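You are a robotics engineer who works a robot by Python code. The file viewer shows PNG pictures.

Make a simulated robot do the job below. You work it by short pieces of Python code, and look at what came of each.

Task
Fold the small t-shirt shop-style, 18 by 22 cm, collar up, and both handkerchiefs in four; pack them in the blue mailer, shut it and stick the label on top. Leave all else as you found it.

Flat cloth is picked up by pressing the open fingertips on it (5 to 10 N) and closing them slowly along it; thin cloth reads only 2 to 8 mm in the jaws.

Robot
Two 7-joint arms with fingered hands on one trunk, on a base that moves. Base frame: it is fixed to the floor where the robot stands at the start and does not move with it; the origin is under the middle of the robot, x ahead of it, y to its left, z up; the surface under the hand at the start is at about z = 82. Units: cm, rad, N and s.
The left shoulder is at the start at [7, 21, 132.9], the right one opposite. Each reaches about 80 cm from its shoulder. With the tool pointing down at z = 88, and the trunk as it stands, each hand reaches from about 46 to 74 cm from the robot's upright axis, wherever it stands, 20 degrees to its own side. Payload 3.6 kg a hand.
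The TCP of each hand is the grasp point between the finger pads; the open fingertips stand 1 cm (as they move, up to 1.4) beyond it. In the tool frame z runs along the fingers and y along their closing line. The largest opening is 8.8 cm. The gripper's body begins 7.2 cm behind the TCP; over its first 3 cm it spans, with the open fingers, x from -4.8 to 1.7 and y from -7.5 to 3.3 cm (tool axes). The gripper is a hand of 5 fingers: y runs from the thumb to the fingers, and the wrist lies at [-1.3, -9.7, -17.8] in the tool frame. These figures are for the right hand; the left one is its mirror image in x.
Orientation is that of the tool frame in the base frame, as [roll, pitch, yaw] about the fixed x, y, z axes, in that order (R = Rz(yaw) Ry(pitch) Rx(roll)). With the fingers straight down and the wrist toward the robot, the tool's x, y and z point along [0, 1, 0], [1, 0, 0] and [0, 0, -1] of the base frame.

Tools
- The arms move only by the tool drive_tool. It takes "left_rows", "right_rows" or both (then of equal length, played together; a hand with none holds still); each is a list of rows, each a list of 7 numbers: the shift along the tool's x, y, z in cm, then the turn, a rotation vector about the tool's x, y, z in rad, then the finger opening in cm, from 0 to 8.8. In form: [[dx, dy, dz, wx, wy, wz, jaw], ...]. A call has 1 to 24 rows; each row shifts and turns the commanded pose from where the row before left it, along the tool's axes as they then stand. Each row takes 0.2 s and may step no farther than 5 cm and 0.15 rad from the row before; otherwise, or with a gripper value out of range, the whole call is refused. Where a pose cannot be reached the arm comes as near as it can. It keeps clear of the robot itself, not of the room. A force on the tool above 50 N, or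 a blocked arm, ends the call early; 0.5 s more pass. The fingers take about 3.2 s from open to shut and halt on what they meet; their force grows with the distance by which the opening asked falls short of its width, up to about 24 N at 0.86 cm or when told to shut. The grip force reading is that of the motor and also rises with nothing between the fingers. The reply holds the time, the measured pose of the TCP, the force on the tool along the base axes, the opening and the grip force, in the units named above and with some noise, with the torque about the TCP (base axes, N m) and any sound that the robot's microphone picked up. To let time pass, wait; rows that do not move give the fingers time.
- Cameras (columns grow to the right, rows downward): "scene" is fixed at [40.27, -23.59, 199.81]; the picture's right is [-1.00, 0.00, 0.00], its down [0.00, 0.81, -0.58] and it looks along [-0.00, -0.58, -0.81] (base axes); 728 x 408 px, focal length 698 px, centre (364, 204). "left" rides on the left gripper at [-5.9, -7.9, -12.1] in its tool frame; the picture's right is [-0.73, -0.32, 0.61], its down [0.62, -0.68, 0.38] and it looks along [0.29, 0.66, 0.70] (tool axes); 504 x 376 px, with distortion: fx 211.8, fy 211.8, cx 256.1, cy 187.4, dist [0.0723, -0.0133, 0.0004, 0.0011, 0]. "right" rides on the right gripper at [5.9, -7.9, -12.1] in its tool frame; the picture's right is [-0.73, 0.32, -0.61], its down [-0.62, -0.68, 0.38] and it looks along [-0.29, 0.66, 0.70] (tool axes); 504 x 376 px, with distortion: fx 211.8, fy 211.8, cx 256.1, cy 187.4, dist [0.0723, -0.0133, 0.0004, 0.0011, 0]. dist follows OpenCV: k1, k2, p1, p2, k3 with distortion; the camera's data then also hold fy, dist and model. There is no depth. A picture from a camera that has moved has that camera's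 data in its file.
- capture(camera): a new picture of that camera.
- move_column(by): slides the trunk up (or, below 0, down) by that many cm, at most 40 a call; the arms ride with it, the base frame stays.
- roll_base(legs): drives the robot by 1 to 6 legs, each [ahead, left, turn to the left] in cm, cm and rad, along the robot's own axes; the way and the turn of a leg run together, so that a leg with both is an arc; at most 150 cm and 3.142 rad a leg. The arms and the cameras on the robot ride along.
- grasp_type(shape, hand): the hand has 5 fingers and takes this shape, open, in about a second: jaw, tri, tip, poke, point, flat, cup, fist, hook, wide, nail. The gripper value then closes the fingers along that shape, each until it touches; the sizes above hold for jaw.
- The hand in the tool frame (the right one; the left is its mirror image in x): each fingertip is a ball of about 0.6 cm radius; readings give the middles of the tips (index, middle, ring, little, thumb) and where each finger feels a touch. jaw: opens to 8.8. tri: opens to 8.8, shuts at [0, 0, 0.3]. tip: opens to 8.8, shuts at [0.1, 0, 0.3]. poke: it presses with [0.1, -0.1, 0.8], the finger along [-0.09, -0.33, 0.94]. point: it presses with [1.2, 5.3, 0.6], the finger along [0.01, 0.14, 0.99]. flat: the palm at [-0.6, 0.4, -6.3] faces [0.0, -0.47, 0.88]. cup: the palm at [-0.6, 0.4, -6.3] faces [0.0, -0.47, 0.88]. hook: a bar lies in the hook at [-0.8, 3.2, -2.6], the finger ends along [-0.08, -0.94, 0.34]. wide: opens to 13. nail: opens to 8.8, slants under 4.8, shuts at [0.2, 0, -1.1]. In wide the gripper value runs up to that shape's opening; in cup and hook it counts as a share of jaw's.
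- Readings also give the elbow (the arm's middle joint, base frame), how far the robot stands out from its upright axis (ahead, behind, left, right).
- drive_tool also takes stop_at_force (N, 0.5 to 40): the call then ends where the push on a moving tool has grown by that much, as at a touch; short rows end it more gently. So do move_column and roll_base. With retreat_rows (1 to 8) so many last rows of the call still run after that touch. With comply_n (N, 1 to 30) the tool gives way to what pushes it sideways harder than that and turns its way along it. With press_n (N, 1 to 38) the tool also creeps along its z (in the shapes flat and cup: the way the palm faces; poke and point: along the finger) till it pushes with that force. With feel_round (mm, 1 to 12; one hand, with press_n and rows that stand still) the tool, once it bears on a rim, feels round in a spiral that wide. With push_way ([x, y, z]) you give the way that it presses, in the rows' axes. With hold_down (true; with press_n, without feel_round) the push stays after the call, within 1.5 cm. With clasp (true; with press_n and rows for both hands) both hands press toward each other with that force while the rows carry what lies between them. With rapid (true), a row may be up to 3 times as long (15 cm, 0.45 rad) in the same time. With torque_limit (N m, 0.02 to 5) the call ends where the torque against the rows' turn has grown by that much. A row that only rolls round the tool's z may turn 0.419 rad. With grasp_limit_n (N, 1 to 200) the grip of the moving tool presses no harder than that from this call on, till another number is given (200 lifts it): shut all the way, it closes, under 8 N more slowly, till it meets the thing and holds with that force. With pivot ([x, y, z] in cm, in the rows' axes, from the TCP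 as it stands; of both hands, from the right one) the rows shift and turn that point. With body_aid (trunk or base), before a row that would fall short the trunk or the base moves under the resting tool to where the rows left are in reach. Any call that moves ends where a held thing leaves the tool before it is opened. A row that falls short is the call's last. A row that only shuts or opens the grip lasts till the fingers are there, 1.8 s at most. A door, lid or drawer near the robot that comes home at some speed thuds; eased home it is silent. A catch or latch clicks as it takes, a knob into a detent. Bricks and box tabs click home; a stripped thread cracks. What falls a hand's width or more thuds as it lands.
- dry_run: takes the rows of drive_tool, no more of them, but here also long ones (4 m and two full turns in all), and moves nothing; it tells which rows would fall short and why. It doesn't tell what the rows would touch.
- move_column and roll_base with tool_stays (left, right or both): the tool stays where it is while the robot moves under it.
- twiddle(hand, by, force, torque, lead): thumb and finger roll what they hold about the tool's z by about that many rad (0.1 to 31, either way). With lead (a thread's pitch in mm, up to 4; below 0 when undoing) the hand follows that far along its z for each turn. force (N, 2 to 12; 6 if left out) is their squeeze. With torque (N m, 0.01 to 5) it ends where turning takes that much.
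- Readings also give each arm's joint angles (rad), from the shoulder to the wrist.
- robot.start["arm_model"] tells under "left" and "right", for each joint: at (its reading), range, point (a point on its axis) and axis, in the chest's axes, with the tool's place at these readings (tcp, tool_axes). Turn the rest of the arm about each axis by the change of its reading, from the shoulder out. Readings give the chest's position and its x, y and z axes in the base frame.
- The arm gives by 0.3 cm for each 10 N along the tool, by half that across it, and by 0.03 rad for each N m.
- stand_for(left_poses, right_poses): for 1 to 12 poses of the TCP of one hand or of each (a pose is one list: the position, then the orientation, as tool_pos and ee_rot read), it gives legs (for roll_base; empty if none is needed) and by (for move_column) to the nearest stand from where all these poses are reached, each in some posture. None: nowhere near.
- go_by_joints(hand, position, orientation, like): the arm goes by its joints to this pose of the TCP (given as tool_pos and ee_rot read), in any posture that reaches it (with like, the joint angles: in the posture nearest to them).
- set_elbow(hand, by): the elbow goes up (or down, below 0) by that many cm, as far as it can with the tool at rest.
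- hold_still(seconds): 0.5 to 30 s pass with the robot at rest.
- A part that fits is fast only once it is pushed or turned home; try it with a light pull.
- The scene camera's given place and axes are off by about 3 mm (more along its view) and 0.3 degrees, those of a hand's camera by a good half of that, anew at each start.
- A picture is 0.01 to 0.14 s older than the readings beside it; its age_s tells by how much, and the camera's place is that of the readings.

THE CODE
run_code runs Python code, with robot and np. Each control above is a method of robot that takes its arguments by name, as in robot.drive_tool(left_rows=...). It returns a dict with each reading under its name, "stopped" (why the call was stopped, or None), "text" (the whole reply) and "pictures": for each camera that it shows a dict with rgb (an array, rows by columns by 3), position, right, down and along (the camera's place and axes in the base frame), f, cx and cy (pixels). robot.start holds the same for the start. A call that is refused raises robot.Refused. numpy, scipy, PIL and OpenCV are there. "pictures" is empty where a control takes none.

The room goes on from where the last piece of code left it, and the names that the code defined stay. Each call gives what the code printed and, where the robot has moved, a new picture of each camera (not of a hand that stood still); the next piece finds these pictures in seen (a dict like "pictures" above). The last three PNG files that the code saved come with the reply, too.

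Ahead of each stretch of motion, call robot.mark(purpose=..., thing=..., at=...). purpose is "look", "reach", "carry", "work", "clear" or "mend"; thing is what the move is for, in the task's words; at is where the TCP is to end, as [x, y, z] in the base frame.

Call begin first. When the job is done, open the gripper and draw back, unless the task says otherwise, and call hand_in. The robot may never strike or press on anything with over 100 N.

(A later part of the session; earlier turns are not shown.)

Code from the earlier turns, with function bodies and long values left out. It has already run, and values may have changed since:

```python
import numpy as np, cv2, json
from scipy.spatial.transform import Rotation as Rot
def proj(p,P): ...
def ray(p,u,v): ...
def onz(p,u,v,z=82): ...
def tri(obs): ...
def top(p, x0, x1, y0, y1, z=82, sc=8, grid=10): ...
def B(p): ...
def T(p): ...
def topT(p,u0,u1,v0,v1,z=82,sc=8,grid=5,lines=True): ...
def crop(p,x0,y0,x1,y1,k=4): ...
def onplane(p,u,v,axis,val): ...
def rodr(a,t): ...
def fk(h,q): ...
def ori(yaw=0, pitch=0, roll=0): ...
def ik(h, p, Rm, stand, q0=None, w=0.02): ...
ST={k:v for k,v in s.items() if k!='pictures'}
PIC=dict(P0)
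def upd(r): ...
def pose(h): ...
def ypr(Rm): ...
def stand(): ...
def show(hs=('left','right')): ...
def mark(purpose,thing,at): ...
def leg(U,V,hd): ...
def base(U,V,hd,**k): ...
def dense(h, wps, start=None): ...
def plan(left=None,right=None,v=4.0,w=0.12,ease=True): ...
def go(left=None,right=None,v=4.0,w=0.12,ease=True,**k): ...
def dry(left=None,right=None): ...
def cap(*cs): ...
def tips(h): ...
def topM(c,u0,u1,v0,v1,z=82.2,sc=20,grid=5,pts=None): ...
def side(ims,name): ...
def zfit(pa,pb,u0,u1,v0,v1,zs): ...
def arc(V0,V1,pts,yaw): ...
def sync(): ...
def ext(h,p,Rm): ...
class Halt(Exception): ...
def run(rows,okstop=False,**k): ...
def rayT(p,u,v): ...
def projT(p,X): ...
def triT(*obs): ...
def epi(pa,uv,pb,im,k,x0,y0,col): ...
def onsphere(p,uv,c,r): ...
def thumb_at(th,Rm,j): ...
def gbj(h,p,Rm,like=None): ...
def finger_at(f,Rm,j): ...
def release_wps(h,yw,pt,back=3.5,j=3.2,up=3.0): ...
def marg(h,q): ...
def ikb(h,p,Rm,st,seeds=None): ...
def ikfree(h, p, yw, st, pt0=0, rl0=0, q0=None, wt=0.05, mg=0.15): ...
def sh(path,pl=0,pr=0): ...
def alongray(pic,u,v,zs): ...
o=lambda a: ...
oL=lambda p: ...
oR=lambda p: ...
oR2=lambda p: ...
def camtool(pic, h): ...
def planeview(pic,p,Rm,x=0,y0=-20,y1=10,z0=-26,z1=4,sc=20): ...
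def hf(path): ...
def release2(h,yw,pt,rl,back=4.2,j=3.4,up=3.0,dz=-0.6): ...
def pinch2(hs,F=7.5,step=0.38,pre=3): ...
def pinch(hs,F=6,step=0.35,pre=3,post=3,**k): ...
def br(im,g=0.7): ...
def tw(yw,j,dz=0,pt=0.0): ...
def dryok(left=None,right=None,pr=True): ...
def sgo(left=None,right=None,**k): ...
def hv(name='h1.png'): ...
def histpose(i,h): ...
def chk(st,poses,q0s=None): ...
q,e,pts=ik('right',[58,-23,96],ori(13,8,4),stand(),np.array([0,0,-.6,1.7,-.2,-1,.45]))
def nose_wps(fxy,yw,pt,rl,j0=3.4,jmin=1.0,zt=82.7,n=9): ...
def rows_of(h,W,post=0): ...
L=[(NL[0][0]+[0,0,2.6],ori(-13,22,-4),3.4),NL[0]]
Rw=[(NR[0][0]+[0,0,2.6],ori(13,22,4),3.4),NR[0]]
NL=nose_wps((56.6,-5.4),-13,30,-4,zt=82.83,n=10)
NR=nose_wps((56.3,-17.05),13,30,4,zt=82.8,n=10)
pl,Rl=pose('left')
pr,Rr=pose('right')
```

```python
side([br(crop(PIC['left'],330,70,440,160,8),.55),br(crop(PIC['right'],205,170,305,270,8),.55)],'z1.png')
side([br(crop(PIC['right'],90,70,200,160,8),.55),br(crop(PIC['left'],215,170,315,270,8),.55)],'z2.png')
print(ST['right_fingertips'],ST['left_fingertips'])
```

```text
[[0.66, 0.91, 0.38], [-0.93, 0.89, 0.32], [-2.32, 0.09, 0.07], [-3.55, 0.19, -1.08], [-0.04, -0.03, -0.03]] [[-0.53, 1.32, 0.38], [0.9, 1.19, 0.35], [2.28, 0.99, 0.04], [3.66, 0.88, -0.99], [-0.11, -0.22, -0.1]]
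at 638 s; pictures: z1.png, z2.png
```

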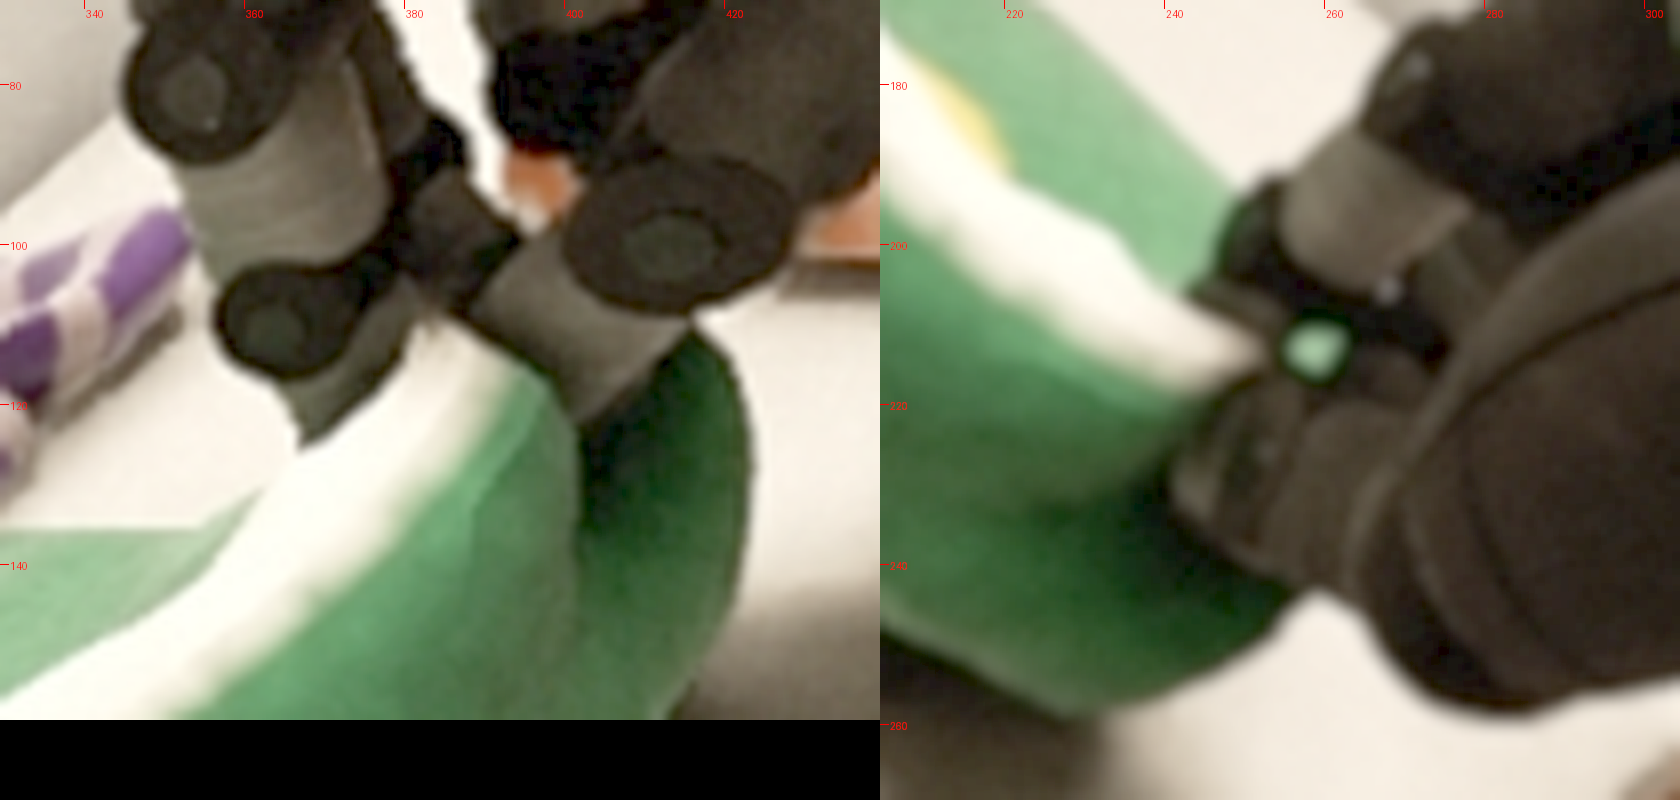

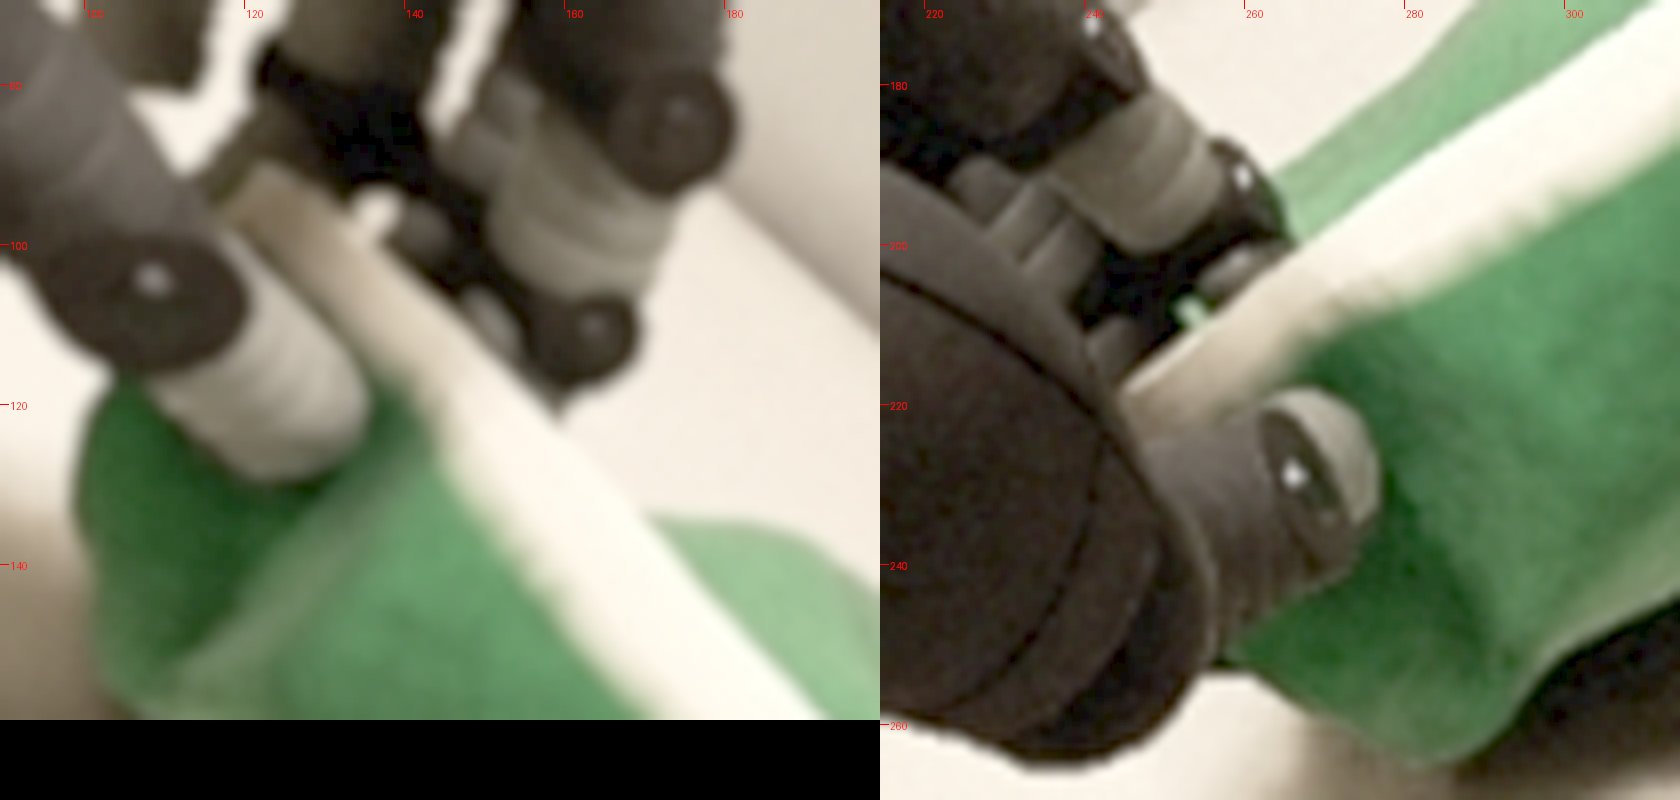

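```python
mark('mend','small t-shirt',[56.2,-17.1,83.5])
NR=nose_wps((57.4,-16.8),13,30,4,j0=3.6,zt=82.8,n=10)
go([([55.7,-5.2,85.0],ori(-13,30,-4),0)],[([55.3,-17.25,83.6],ori(13,30,4),0)],v=1.1,okstop=True)
run({'right_rows':rows_of('right',[([55.2,-17.3,83.75],ori(13,30,4),1.3),([55.1,-17.3,84.0],ori(13,30,4),2.5),NR[0]],3)},okstop=True)
if ST['stopped']: run({'right_rows':rows_of('right',[NR[0]],4)},okstop=True)
cap();show(['right']);a=br(crop(PIC['left'],330,80,450,200,6),.55)
run({'right_rows':rows_of('right',NR[1:],3)},okstop=True,grasp_limit_n=15)
show(['right'])
mark('carry','small t-shirt',[62.6,-73.6,85])
pr,Rr=pose('right')
go([([56.0,-5.25,85.6],ori(-13,30,-4),0),([57.2,-5.3,88.5],ori(-13,30,-4),0)],[(pr+[0,0,1.4],Rr,0),([57.5,pr[1],88.5],Rr,0)],v=1.0,okstop=True)
cap();show();hv();print(ST['right_fingertips'])
side([a,br(crop(PIC['left'],330,60,450,180,6),.55),br(crop(PIC['right'],195,160,315,280,6),.55)],'z1.png')
```

```text
left joints allow a turn about the tool's z of: [4.538, -0.524]|right joints allow a turn about the tool's z of: [0.524, -2.094]
right joints allow a turn about the tool's z of: [0.524, -2.094]
t 640.9 stand [ 14.87 -21.06   0.12 135.3 ] stopped None
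right [ 55.27 -17.36  84.14] ypr [13.1 29.7  3.8] F [-0.3  0.1  0.8] w 3.65 gf 0.0 elb [ 19. -43. 105.] q [-0.15  0.09 -0.76  1.5  -1.21 -0.49  1.39]
right joints allow a turn about the tool's z of: [0.524, -2.269]
t 644.0 stand [ 14.87 -21.06   0.12 135.3 ] stopped None
right [ 56.24 -16.99  83.58] ypr [13.1 30.2  3.9] F [-1.9  0.1  2.3] w 0.84 gf 15.1 elb [ 20. -42. 104.] q [-0.12  0.07 -0.75  1.44 -1.26 -0.47  1.44]
left joints allow a turn about the tool's z of: [4.538, -0.698]|right joints allow a turn about the tool's z of: [0.524, -2.094]
t 646.0 stand [ 14.87 -21.06   0.12 135.31] stopped None
left [57.22 -5.39 88.5 ] ypr [-13.1  30.3  -3.8] F [-0.1 -1.4 -0.7] w 0.99 gf 22.3 elb [ 15.  12. 108.] q [-0.33  0.44 -0.36  1.83 -0.4  -0.24  0.78]
right [ 57.62 -17.07  88.45] ypr [13.1 30.1  3.8] F [-0.9 -0.1 -0.9] w 0.81 gf 14.9 elb [ 21. -44. 105.] q [-0.09  0.13 -0.79  1.63 -0.95 -0.58  1.17]
[[0.42, 1.17, 0.38], [-0.93, 1.11, 0.33], [-2.32, 0.52, 0.01], [-3.54, 0.62, -1.0], [0.25, -0.33, 0.03]]
at 646 s; pictures: scene, right, left, h1.png
```

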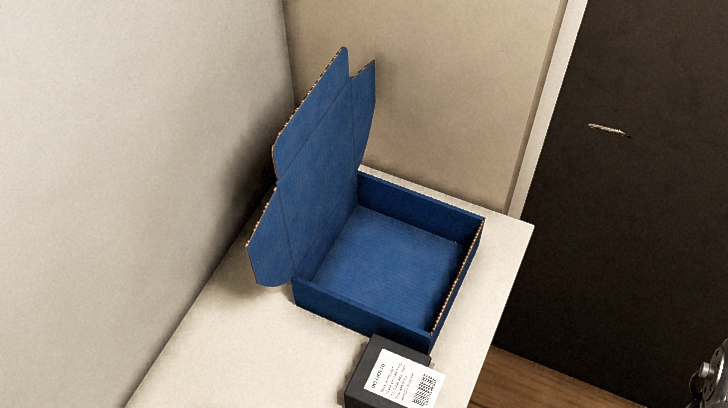

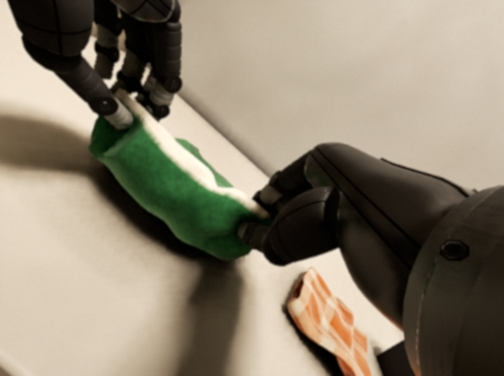

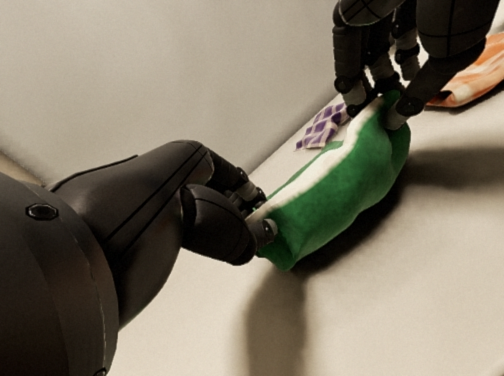

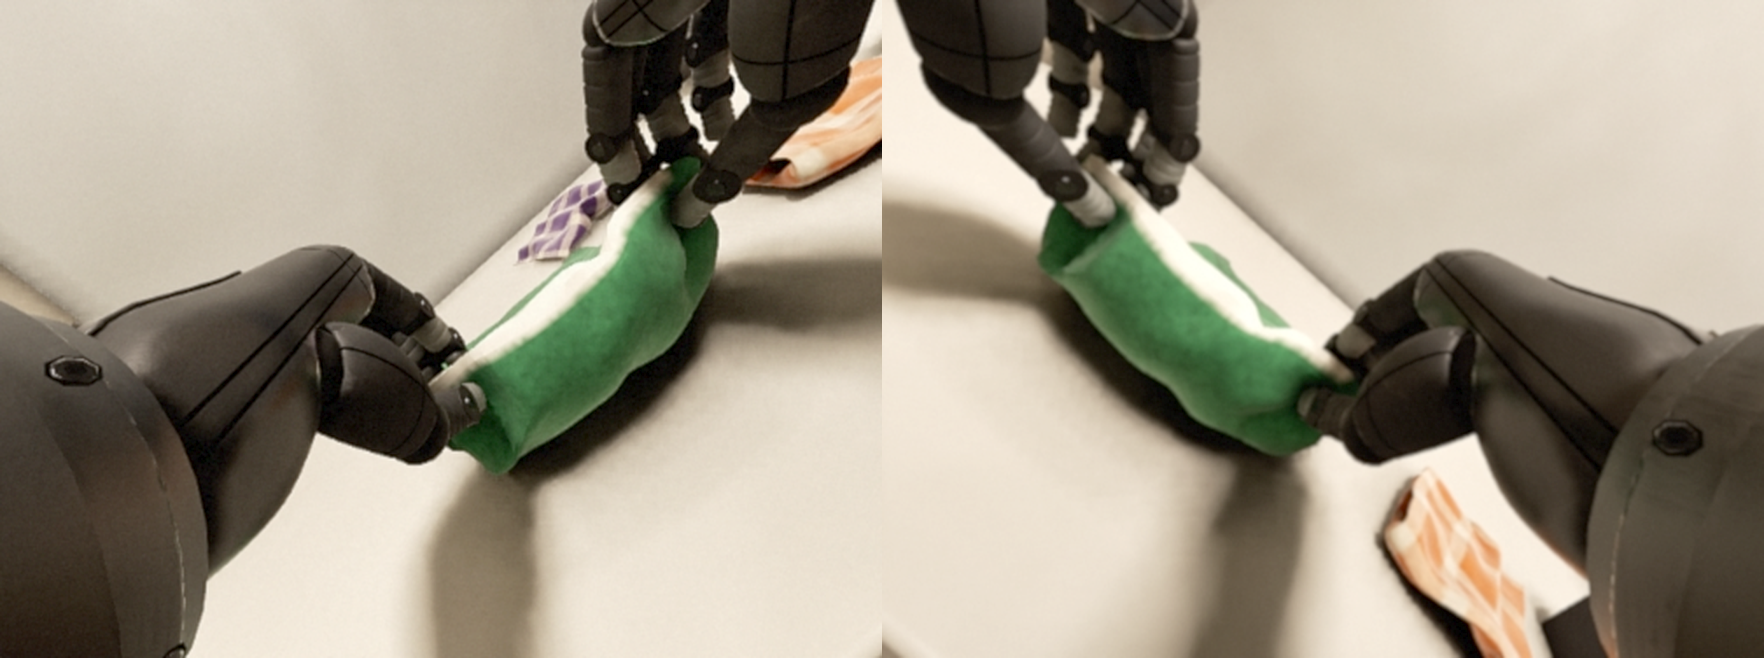

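```python
L=[([61,-5.3,95.5],ori(-13,28,-4),0),([66.5,-5.8,105],ori(-13,28,-4),0),([68,-9,115],ori(-13,30,-4),0)]
Rw=[([61.2,-17.35,95.5],ori(13,28,4),0),([66.6,-17.9,105],ori(13,28,4),0),([68,-21.1,115],ori(13,30,4),0)]
sgo(L,Rw,v=2.2,okstop=True)
cap();show();hv()
```

```text
left joints allow a turn about the tool's z of: [4.712, -0.524]|right joints allow a turn about the tool's z of: [0.349, -4.538]
t 649.5 stand [ 14.87 -21.06   0.12 135.3 ] stopped None
left [ 68.08  -8.98 114.94] ypr [-12.7  29.7  -4.1] F [-0.4 -0.7 -1.7] w 0.99 gf 21.8 elb [ 34.  17. 113.] q [ 0.41  0.65 -0.57  2.24  0.21 -1.11  0.71]
right [ 68.08 -21.21 114.92] ypr [12.8 29.8  4.3] F [-0.8  0.1 -0.6] w 0.79 gf 15.3 elb [ 37. -47. 109.] q [ 0.46  0.23 -0.71  2.12 -0.09 -1.27  0.64]
at 650 s; pictures: scene, right, left, h1.png
```

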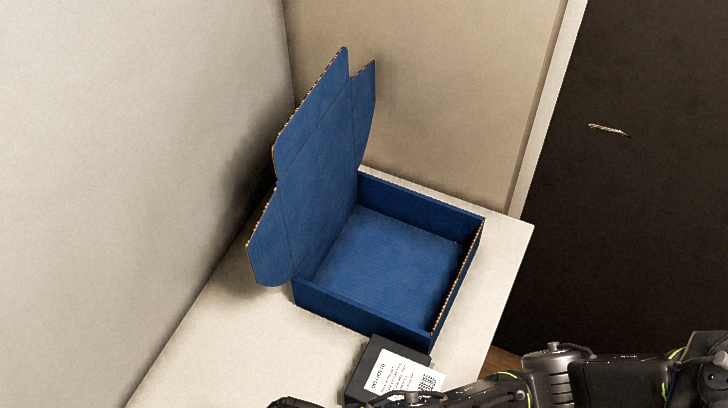

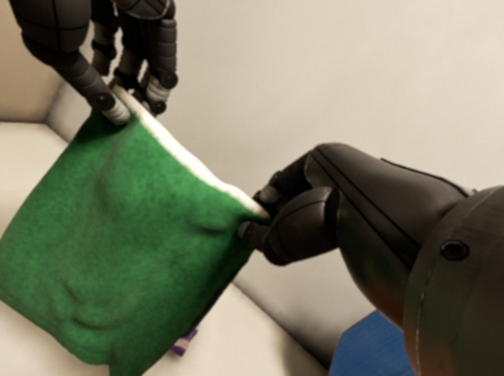

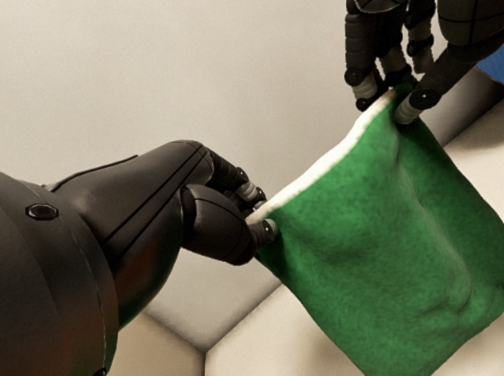

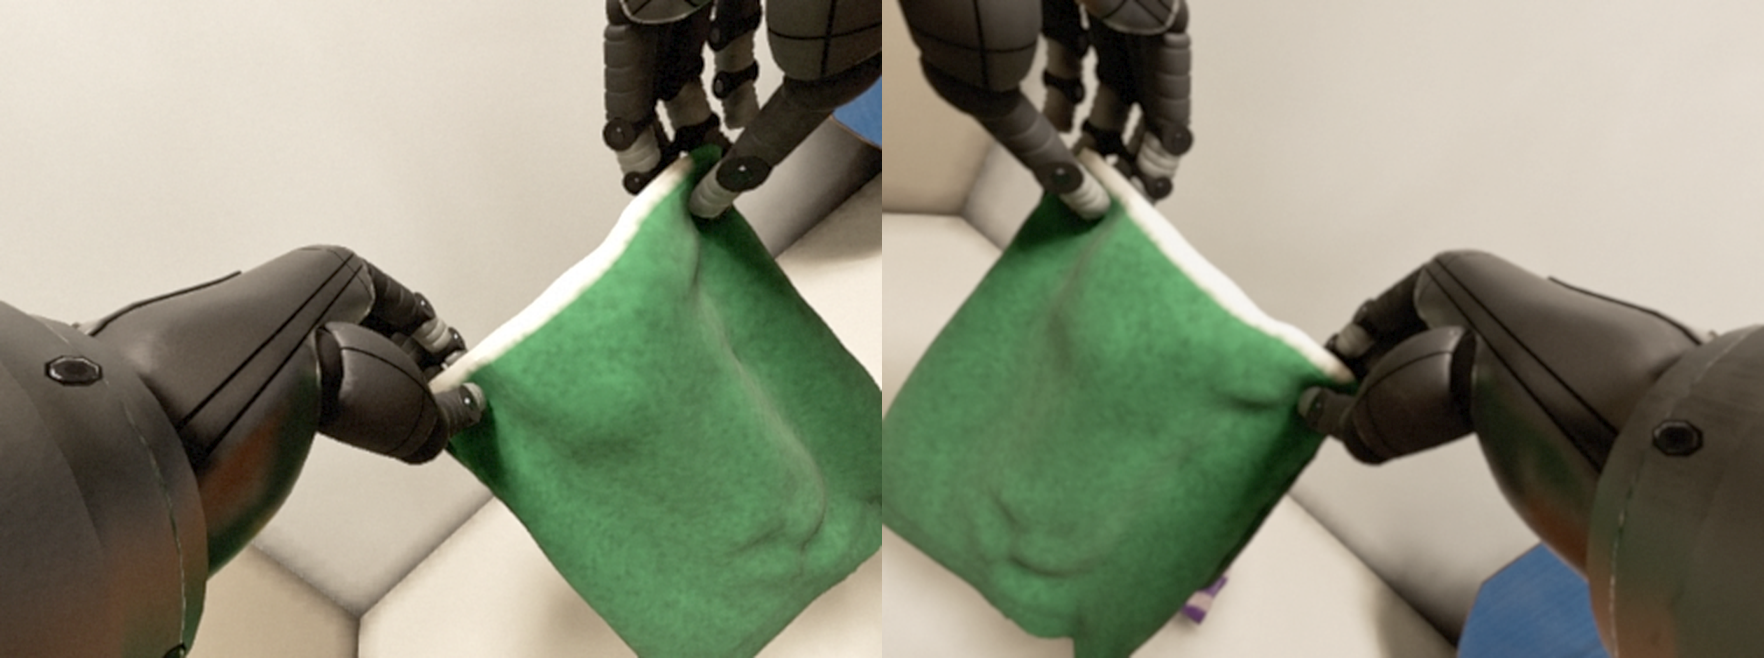

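```python
def mapW(W,S1):
    S0=stand();Rz=Rot.from_euler('z',S0[2]-S1[2],degrees=True).as_matrix()
    return [(Rz@(np.array(p,float)-[S1[0],S1[1],S1[3]])+[S0[0],S0[1],S0[3]],Rz@Rm,j) for p,Rm,j in W]
def dry_at(S1,L=None,R=None): return dryok(mapW(L,S1) if L else None,mapW(R,S1) if R else None)
Vc=-67.7
def two(U,z,pt,j=0,Vc=Vc,h=6.05): return ([U,Vc+h,z],ori(-13,pt,-4),j),([U,Vc-h,z],ori(13,pt,4),j)
path=[two(72,115,30),two(77,109,30),two(79.5,104.5,30),two(74,97.5,24),two(67.5,90.5,14),two(62.6,85.6,2)]
BL=[a for a,b in path];BR=[b for a,b in path]
for S in[(21,-50,-10,135.3),(21,-50,0,135.3),(23,-51,-10,138)]:
    print(S,dry_at(S,BL,BR))
for c,uv in(('right',(110,364)),('right',(0,298)),('right',(125,375)),('left',(440,372)),('left',(503,315))):
    o,d=rayT(PIC[c],*uv); print(c,uv,[(o+d*(U-o[0])/d[0]).round(1) for U in(66,68,70)])
```

```text
(21, -50, -10, 135.3) True
(21, -50, 0, 135.3) True
(23, -51, -10, 138) True
right (110, 364) [array([ 66. , -20.2,  99. ]), array([ 68. , -20.4,  95.1]), array([ 70. , -20.6,  91.2])]
right (0, 298) [array([ 66. , -10.2,  96.9]), array([68. , -8.6, 92.7]), array([70. , -7.1, 88.5])]
right (125, 375) [array([ 66. , -21.7,  99.1]), array([ 68. , -22.1,  95.3]), array([ 70. , -22.6,  91.4])]
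left (440, 372) [array([ 66. , -11.6,  95.6]), array([ 68. , -11.8,  91.1]), array([ 70. , -11.9,  86.7])]
left (503, 315) [array([ 66. , -18.5,  96.3]), array([ 68. , -19.8,  91.9]), array([ 70. , -21.1,  87.6])]
at 650 s; pictures: scene
```

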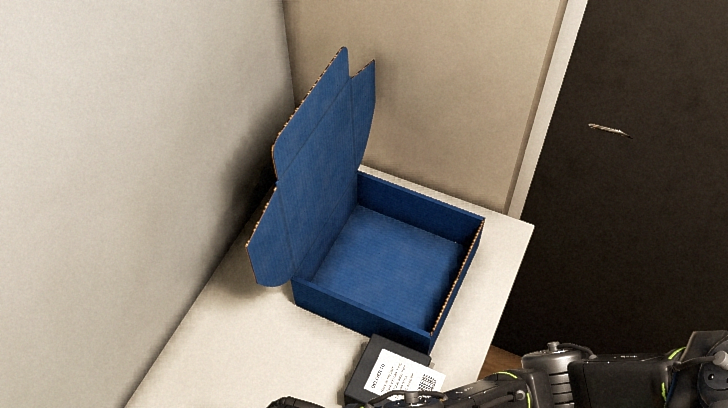

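```python
upd(robot.move_column(by=2.5))
base(21.5,-50,-10)
show()
a,b=two(72,116,30)
sgo([a],[b],v=2.2,okstop=True)
cap();show();hv()
br(crop(PIC['scene'],230,30,560,408,3)).save('z1.png')
```

```text
t 654.2 stand [ 20.97 -50.75 -10.08 137.78] stopped None
left [ 75.71 -48.37 117.42] ypr [-23.1  29.7  -4. ] F [-0.7 -0.9 -1.6] w 0.97 gf 21.8 elb [ 47. -16. 116.] q [ 0.42  0.66 -0.58  2.24  0.21 -1.11  0.72]
right [ 73.54 -60.38 117.39] ypr [ 2.5 29.8  4.3] F [-1.   0.1  0. ] w 0.79 gf 14.8 elb [ 39. -80. 112.] q [ 0.46  0.23 -0.71  2.12 -0.09 -1.27  0.64]
left joints allow a turn about the tool's z of: [4.712, -0.175]|right joints allow a turn about the tool's z of: [0.698, -3.84]
t 657.6 stand [ 20.97 -50.75 -10.08 137.81] stopped None
left [ 71.94 -61.54 116.05] ypr [-13.   29.9  -4. ] F [ 0.2 -0.8 -1.3] w 0.97 gf 22.4 elb [ 48. -31. 111.] q [ 0.47  0.16 -0.86  2.08 -0.35 -1.41  0.84]
right [ 71.94 -73.66 116.04] ypr [12.5 29.8  4.3] F [-0.7  0.  -0.2] w 0.79 gf 14.8 elb [ 32. -93. 116.] q [ 0.35  0.7  -0.45  2.14  0.51 -0.89  0.43]
at 659 s; pictures: scene, right, left, h1.png, z1.png
```

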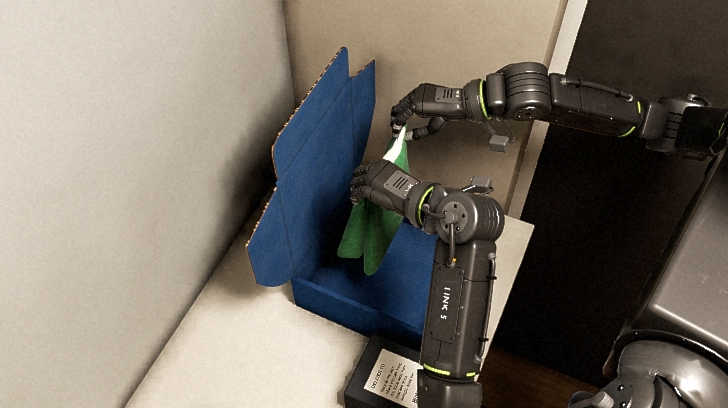

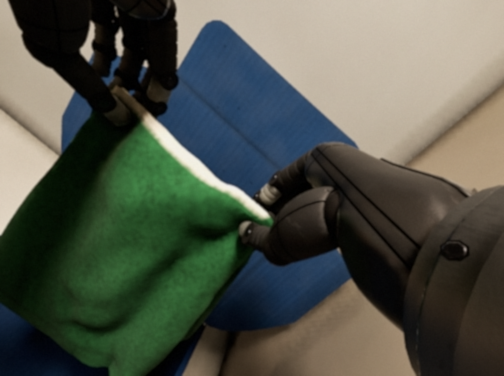

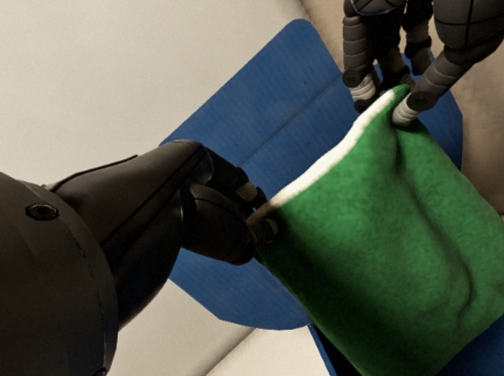

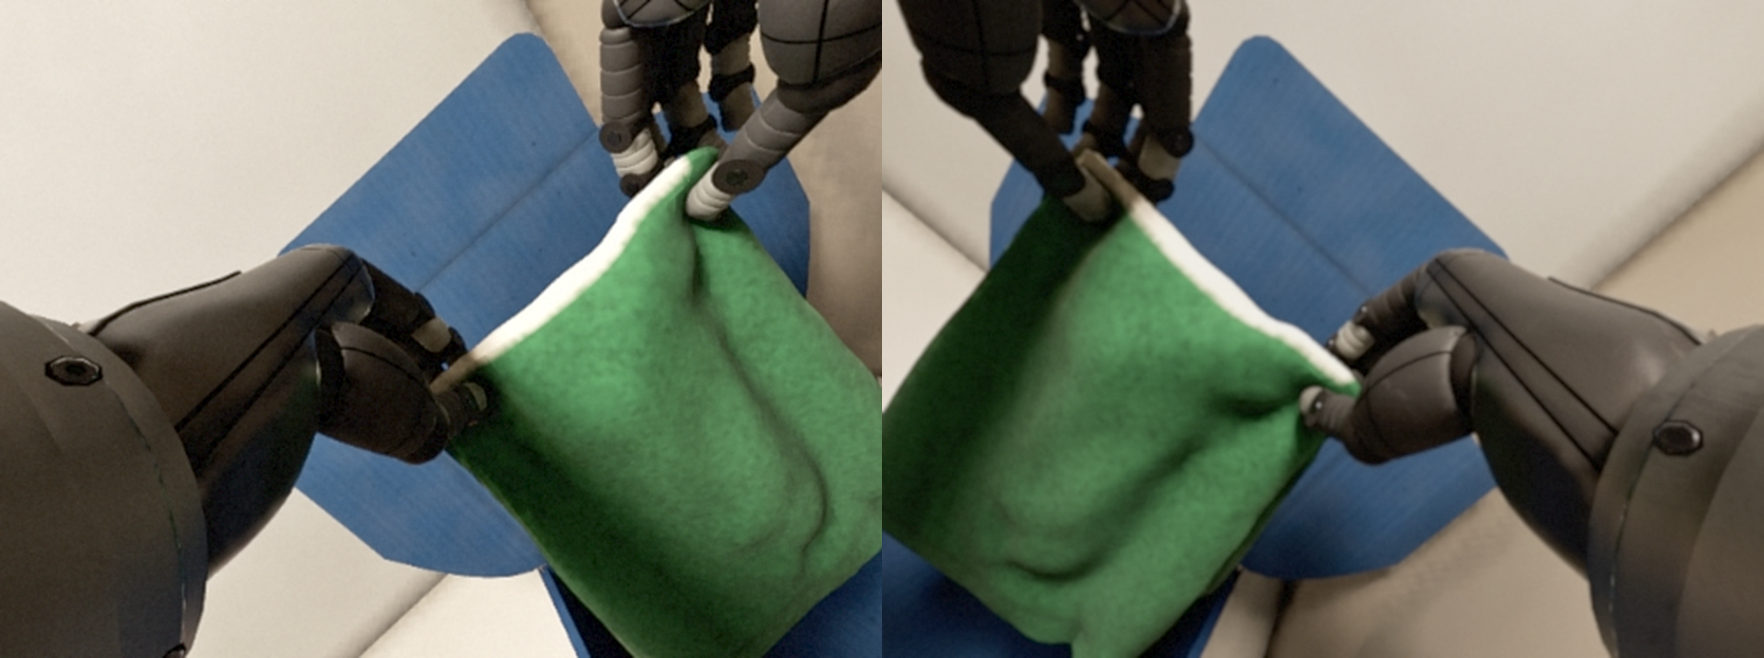

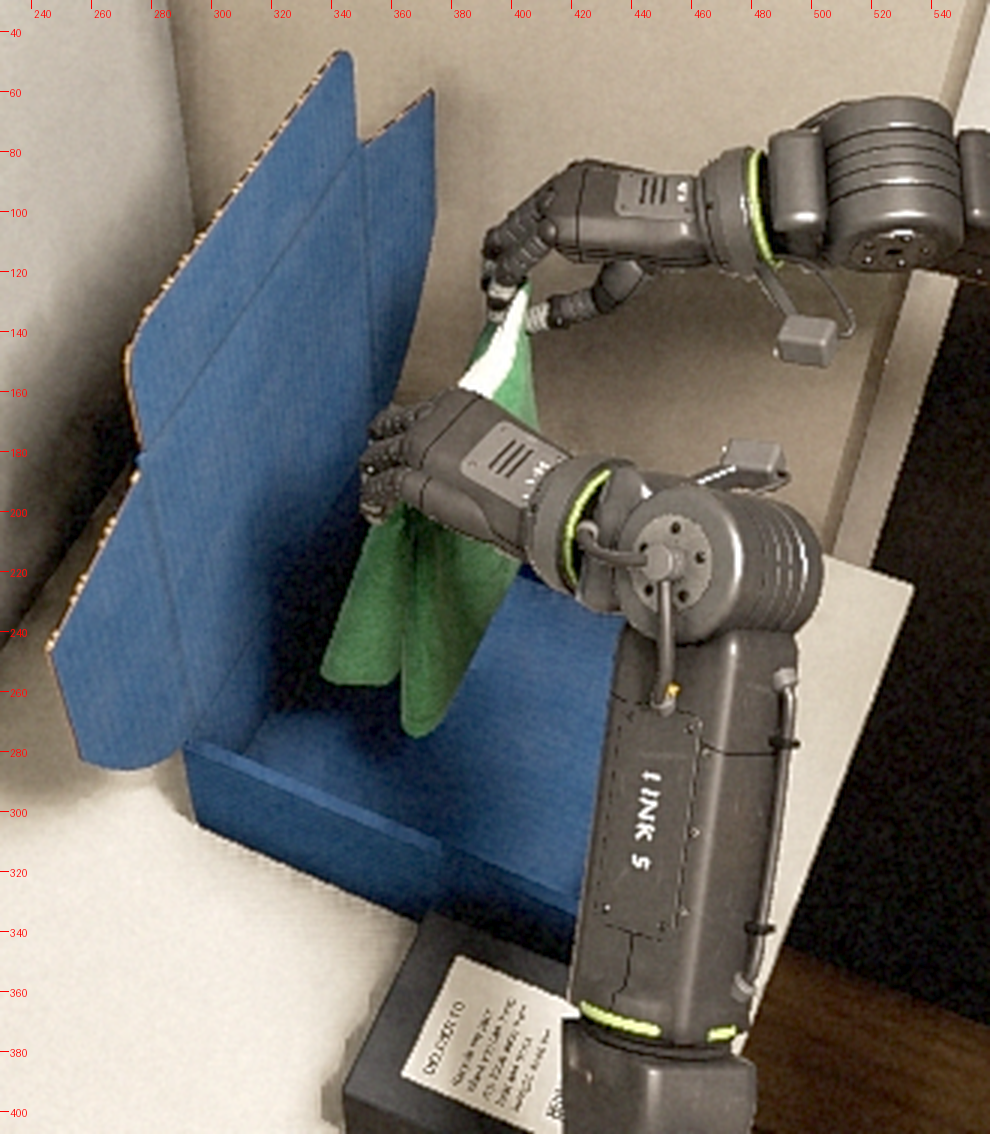

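```python
upd(robot.set_elbow(hand='right',by=-5));show()
for uv in[(338,254),(358,257),(365,273),(374,273)]:
    o,d=rayT(PIC['scene'],*uv); print(uv,[(o+d*(V-o[1])/d[1]+[.8,0,0]).round(1) for V in(-58,-59.3,-60.5)])
for X in([72,-61.54,116.05],): print(projT(PIC['scene'],X))
print(triT((PIC['right'],106,363),(PIC['left'],503,318)))
```

```text
t 662.9 stand [ 20.97 -50.75 -10.08 137.84] stopped None
left [ 71.93 -61.57 116.04] ypr [-13.   29.9  -4. ] F [ 0.5 -0.5 -1.2] w 0.97 gf 22.7 elb [ 48. -31. 111.] q [ 0.47  0.16 -0.86  2.08 -0.36 -1.41  0.84]
right [ 71.91 -73.69 115.96] ypr [12.9 29.9  4.1] F [-0.8 -0.5 -0.3] w 0.79 gf 15.5 elb [ 31. -87. 111.] q [ 0.24  0.44 -0.23  2.14  0.55 -1.03  0.12]
(338, 254) [array([ 76.9, -58. ,  99.6]), array([ 77.6, -59.3,  97.2]), array([ 78.3, -60.5,  95. ])]
(358, 257) [array([ 73.2, -58. , 101.2]), array([ 73.8, -59.3,  98.8]), array([ 74.4, -60.5,  96.6])]
(365, 273) [array([ 71.9, -58. ,  96.9]), array([ 72.5, -59.3,  94.4]), array([ 73.1, -60.5,  92.1])]
(374, 273) [array([ 70.3, -58. ,  98.1]), array([ 70.8, -59.3,  95.6]), array([ 71.3, -60.5,  93.4])]
[369.73 188.26]
(array([ 72.73, -72.47,  92.6 ]), [0.76, 0.76])
at 663 s; pictures: scene
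```

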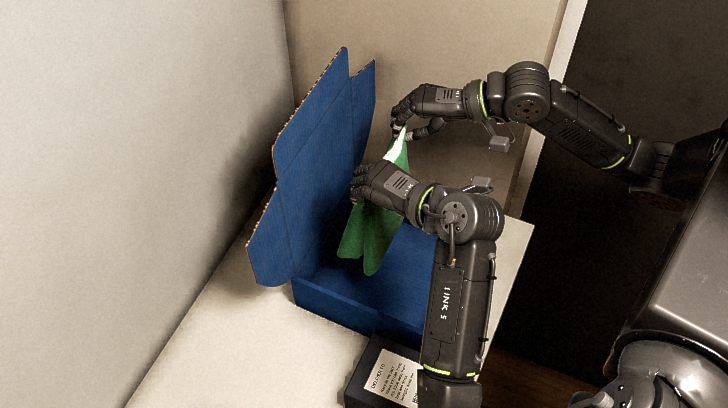

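```python
mark('carry','small t-shirt',[63.2,-73.7,86.2])
path=[two(77.5,112,30),two(81.0,106.5,30),two(80.3,103.2,30)]
sgo([a for a,b in path],[b for a,b in path],v=1.6,okstop=True)
cap();show();s1=br(crop(PIC['scene'],250,120,500,370,3))
path=[two(74.5,99,26),two(69.3,94.2,19)]
sgo([a for a,b in path],[b for a,b in path],v=1.5,okstop=True)
cap();show();hv();side([s1,br(crop(PIC['scene'],250,120,500,370,3))],'z1.png')
```

```text
left joints allow a turn about the tool's z of: [1.571, -0.524]|right joints allow a turn about the tool's z of: [0.524, -3.142]
t 666.5 stand [ 20.97 -50.75 -10.08 137.81] stopped None
left [ 80.28 -61.63 103.25] ypr [-13.   29.9  -4. ] F [ 0.1 -1.2 -1.3] w 0.97 gf 22.5 elb [ 47. -31. 111.] q [ 0.45  0.16 -0.83  1.56 -0.44 -0.91  1.02]
right [ 80.34 -73.66 103.27] ypr [12.9 29.9  4.1] F [-0.4 -0.3 -0.2] w 0.79 gf 15.4 elb [ 35. -84. 111.] q [ 0.34  0.34 -0.38  1.55  0.61 -0.59 -0.12]
left joints allow a turn about the tool's z of: [1.571, -0.524]|right joints allow a turn about the tool's z of: [0.698, -3.84]
t 669.8 stand [ 20.97 -50.75 -10.08 137.8 ] stopped None
left [ 69.4  -61.67  94.14] ypr [-12.9  19.2  -3.9] F [-0.2 -0.3 -0.9] w 0.92 gf 21.6 elb [ 41. -30. 108.] q [ 0.23  0.15 -0.9   1.63 -0.51 -1.    1.08]
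right [ 69.39 -73.84  94.18] ypr [13.1 19.1  3.7] F [-0.  -0.1 -0.4] w 0.7 gf 15.4 elb [ 26. -84. 109.] q [ 0.04  0.4  -0.34  1.71  0.52 -0.64 -0.09]
at 670 s; pictures: scene, right, left, h1.png, z1.png
```

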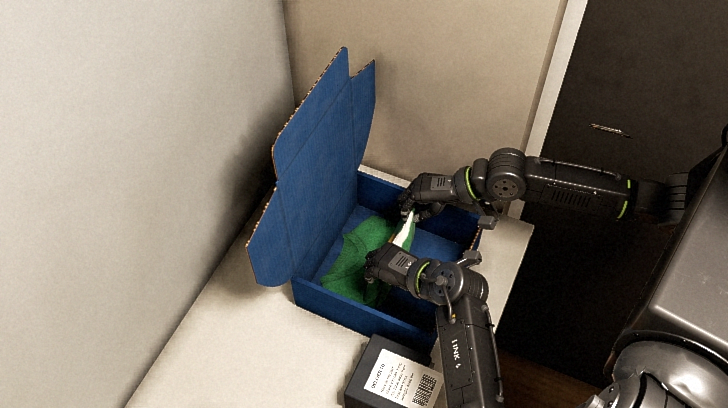

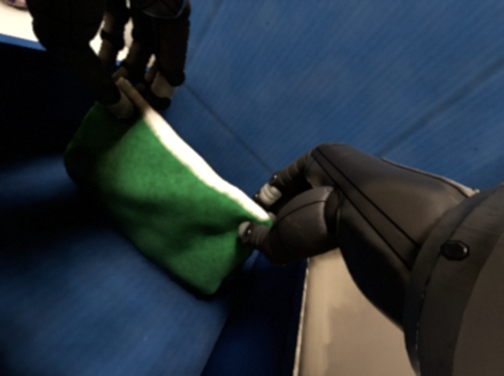

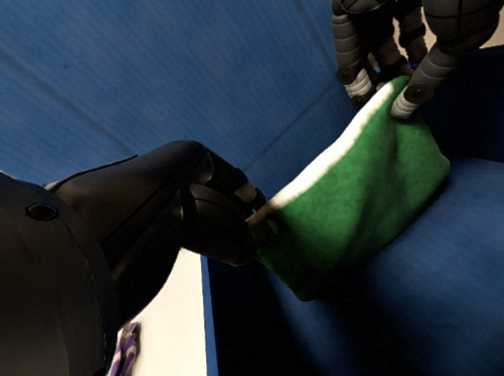

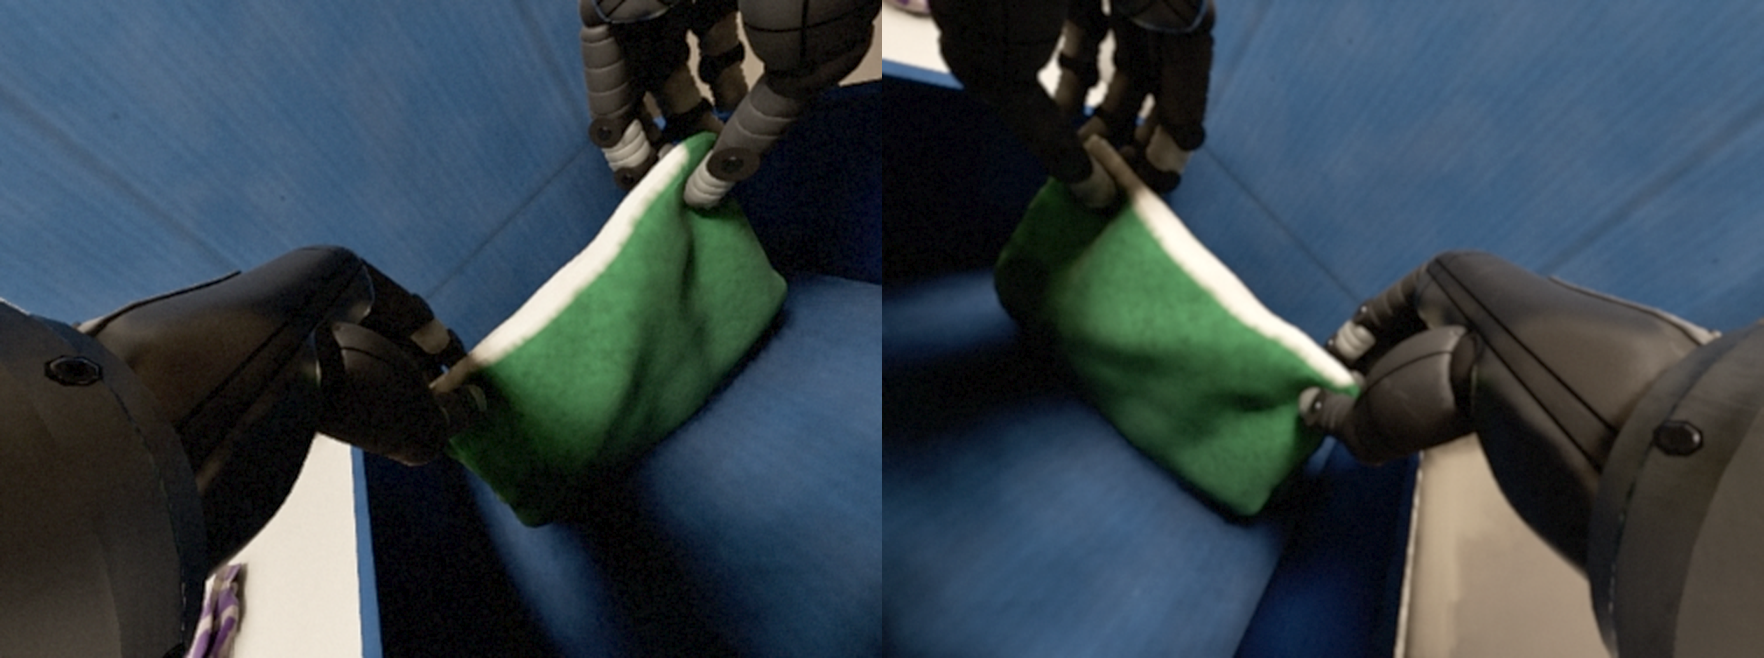

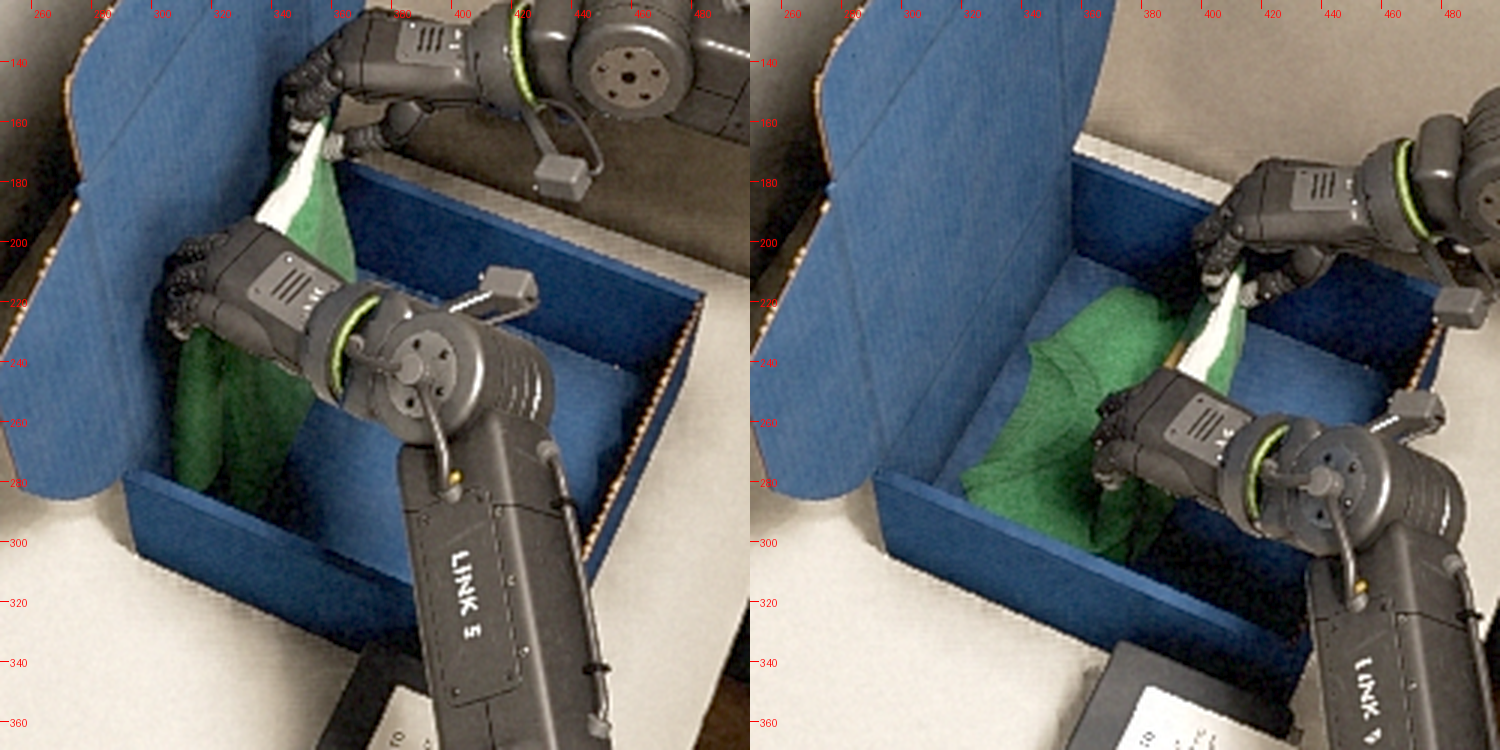

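```python
path=[two(65.6,89.9,11),two(63.3,86.3,2)]
sgo([a for a,b in path],[b for a,b in path],v=1.0,okstop=True,stop_at_force=5)
cap();show();s1=br(crop(PIC['scene'],280,160,500,370,4));hv('h0.png')
mark('clear','small t-shirt',[65,-73.7,94])
path=[two(63.6,86.3,2,1.7),two(64.2,86.4,2,2.9)]
go([a for a,b in path],[b for a,b in path],v=.17,okstop=True,ease=False)
if ST['stopped']: go([path[1][0]],[path[1][1]],v=.15,okstop=True,ease=False)
path=[two(64.2,88.5,2,3.1),two(64.5,92,3,3.1)]
go([a for a,b in path],[b for a,b in path],v=1.2,okstop=True)
cap();show();hv();side([s1,br(crop(PIC['scene'],280,160,500,370,4))],'z1.png')
```

```text
left joints allow a turn about the tool's z of: [1.222, -0.524]|right joints allow a turn about the tool's z of: [0.873, -3.142]
t 675.1 stand [ 20.97 -50.75 -10.08 137.78] stopped None
left [ 63.29 -61.65  86.31] ypr [-13.    2.   -4.1] F [-0.5  0.2 -1.2] w 0.81 gf 22.3 elb [ 39. -32. 108.] q [ 0.19  0.1  -0.92  1.49 -0.31 -1.05  1.03]
right [ 63.29 -73.74  86.25] ypr [13.1  2.   3.9] F [ 0.6 -0.2 -0.2] w 0.7 gf 14.7 elb [ 25. -83. 109.] q [ 0.    0.38 -0.39  1.63  0.45 -0.81 -0.04]
left joints allow a turn about the tool's z of: [1.222, -0.524]|right joints allow a turn about the tool's z of: [0.873, -2.967]
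left joints allow a turn about the tool's z of: [3.316, -0.349]|right joints allow a turn about the tool's z of: [1.047, -3.316]
t 679.5 stand [ 20.97 -50.75 -10.08 137.77] stopped None
left [ 64.51 -61.58  92.  ] ypr [-13.1   3.   -3.8] F [-0.6 -0.4 -1.1] w 2.99 gf 0.0 elb [ 40. -31. 108.] q [ 0.21  0.12 -0.89  1.67 -0.26 -1.21  0.94]
right [ 64.43 -73.78  92.02] ypr [12.9  2.9  4.2] F [-0.1 -0.  -0.9] w 3.04 gf 0.1 elb [ 26. -84. 109.] q [ 0.03  0.41 -0.36  1.79  0.46 -0.96  0.02]
at 680 s; pictures: scene, right, left, h0.png, h1.png, z1.png
```

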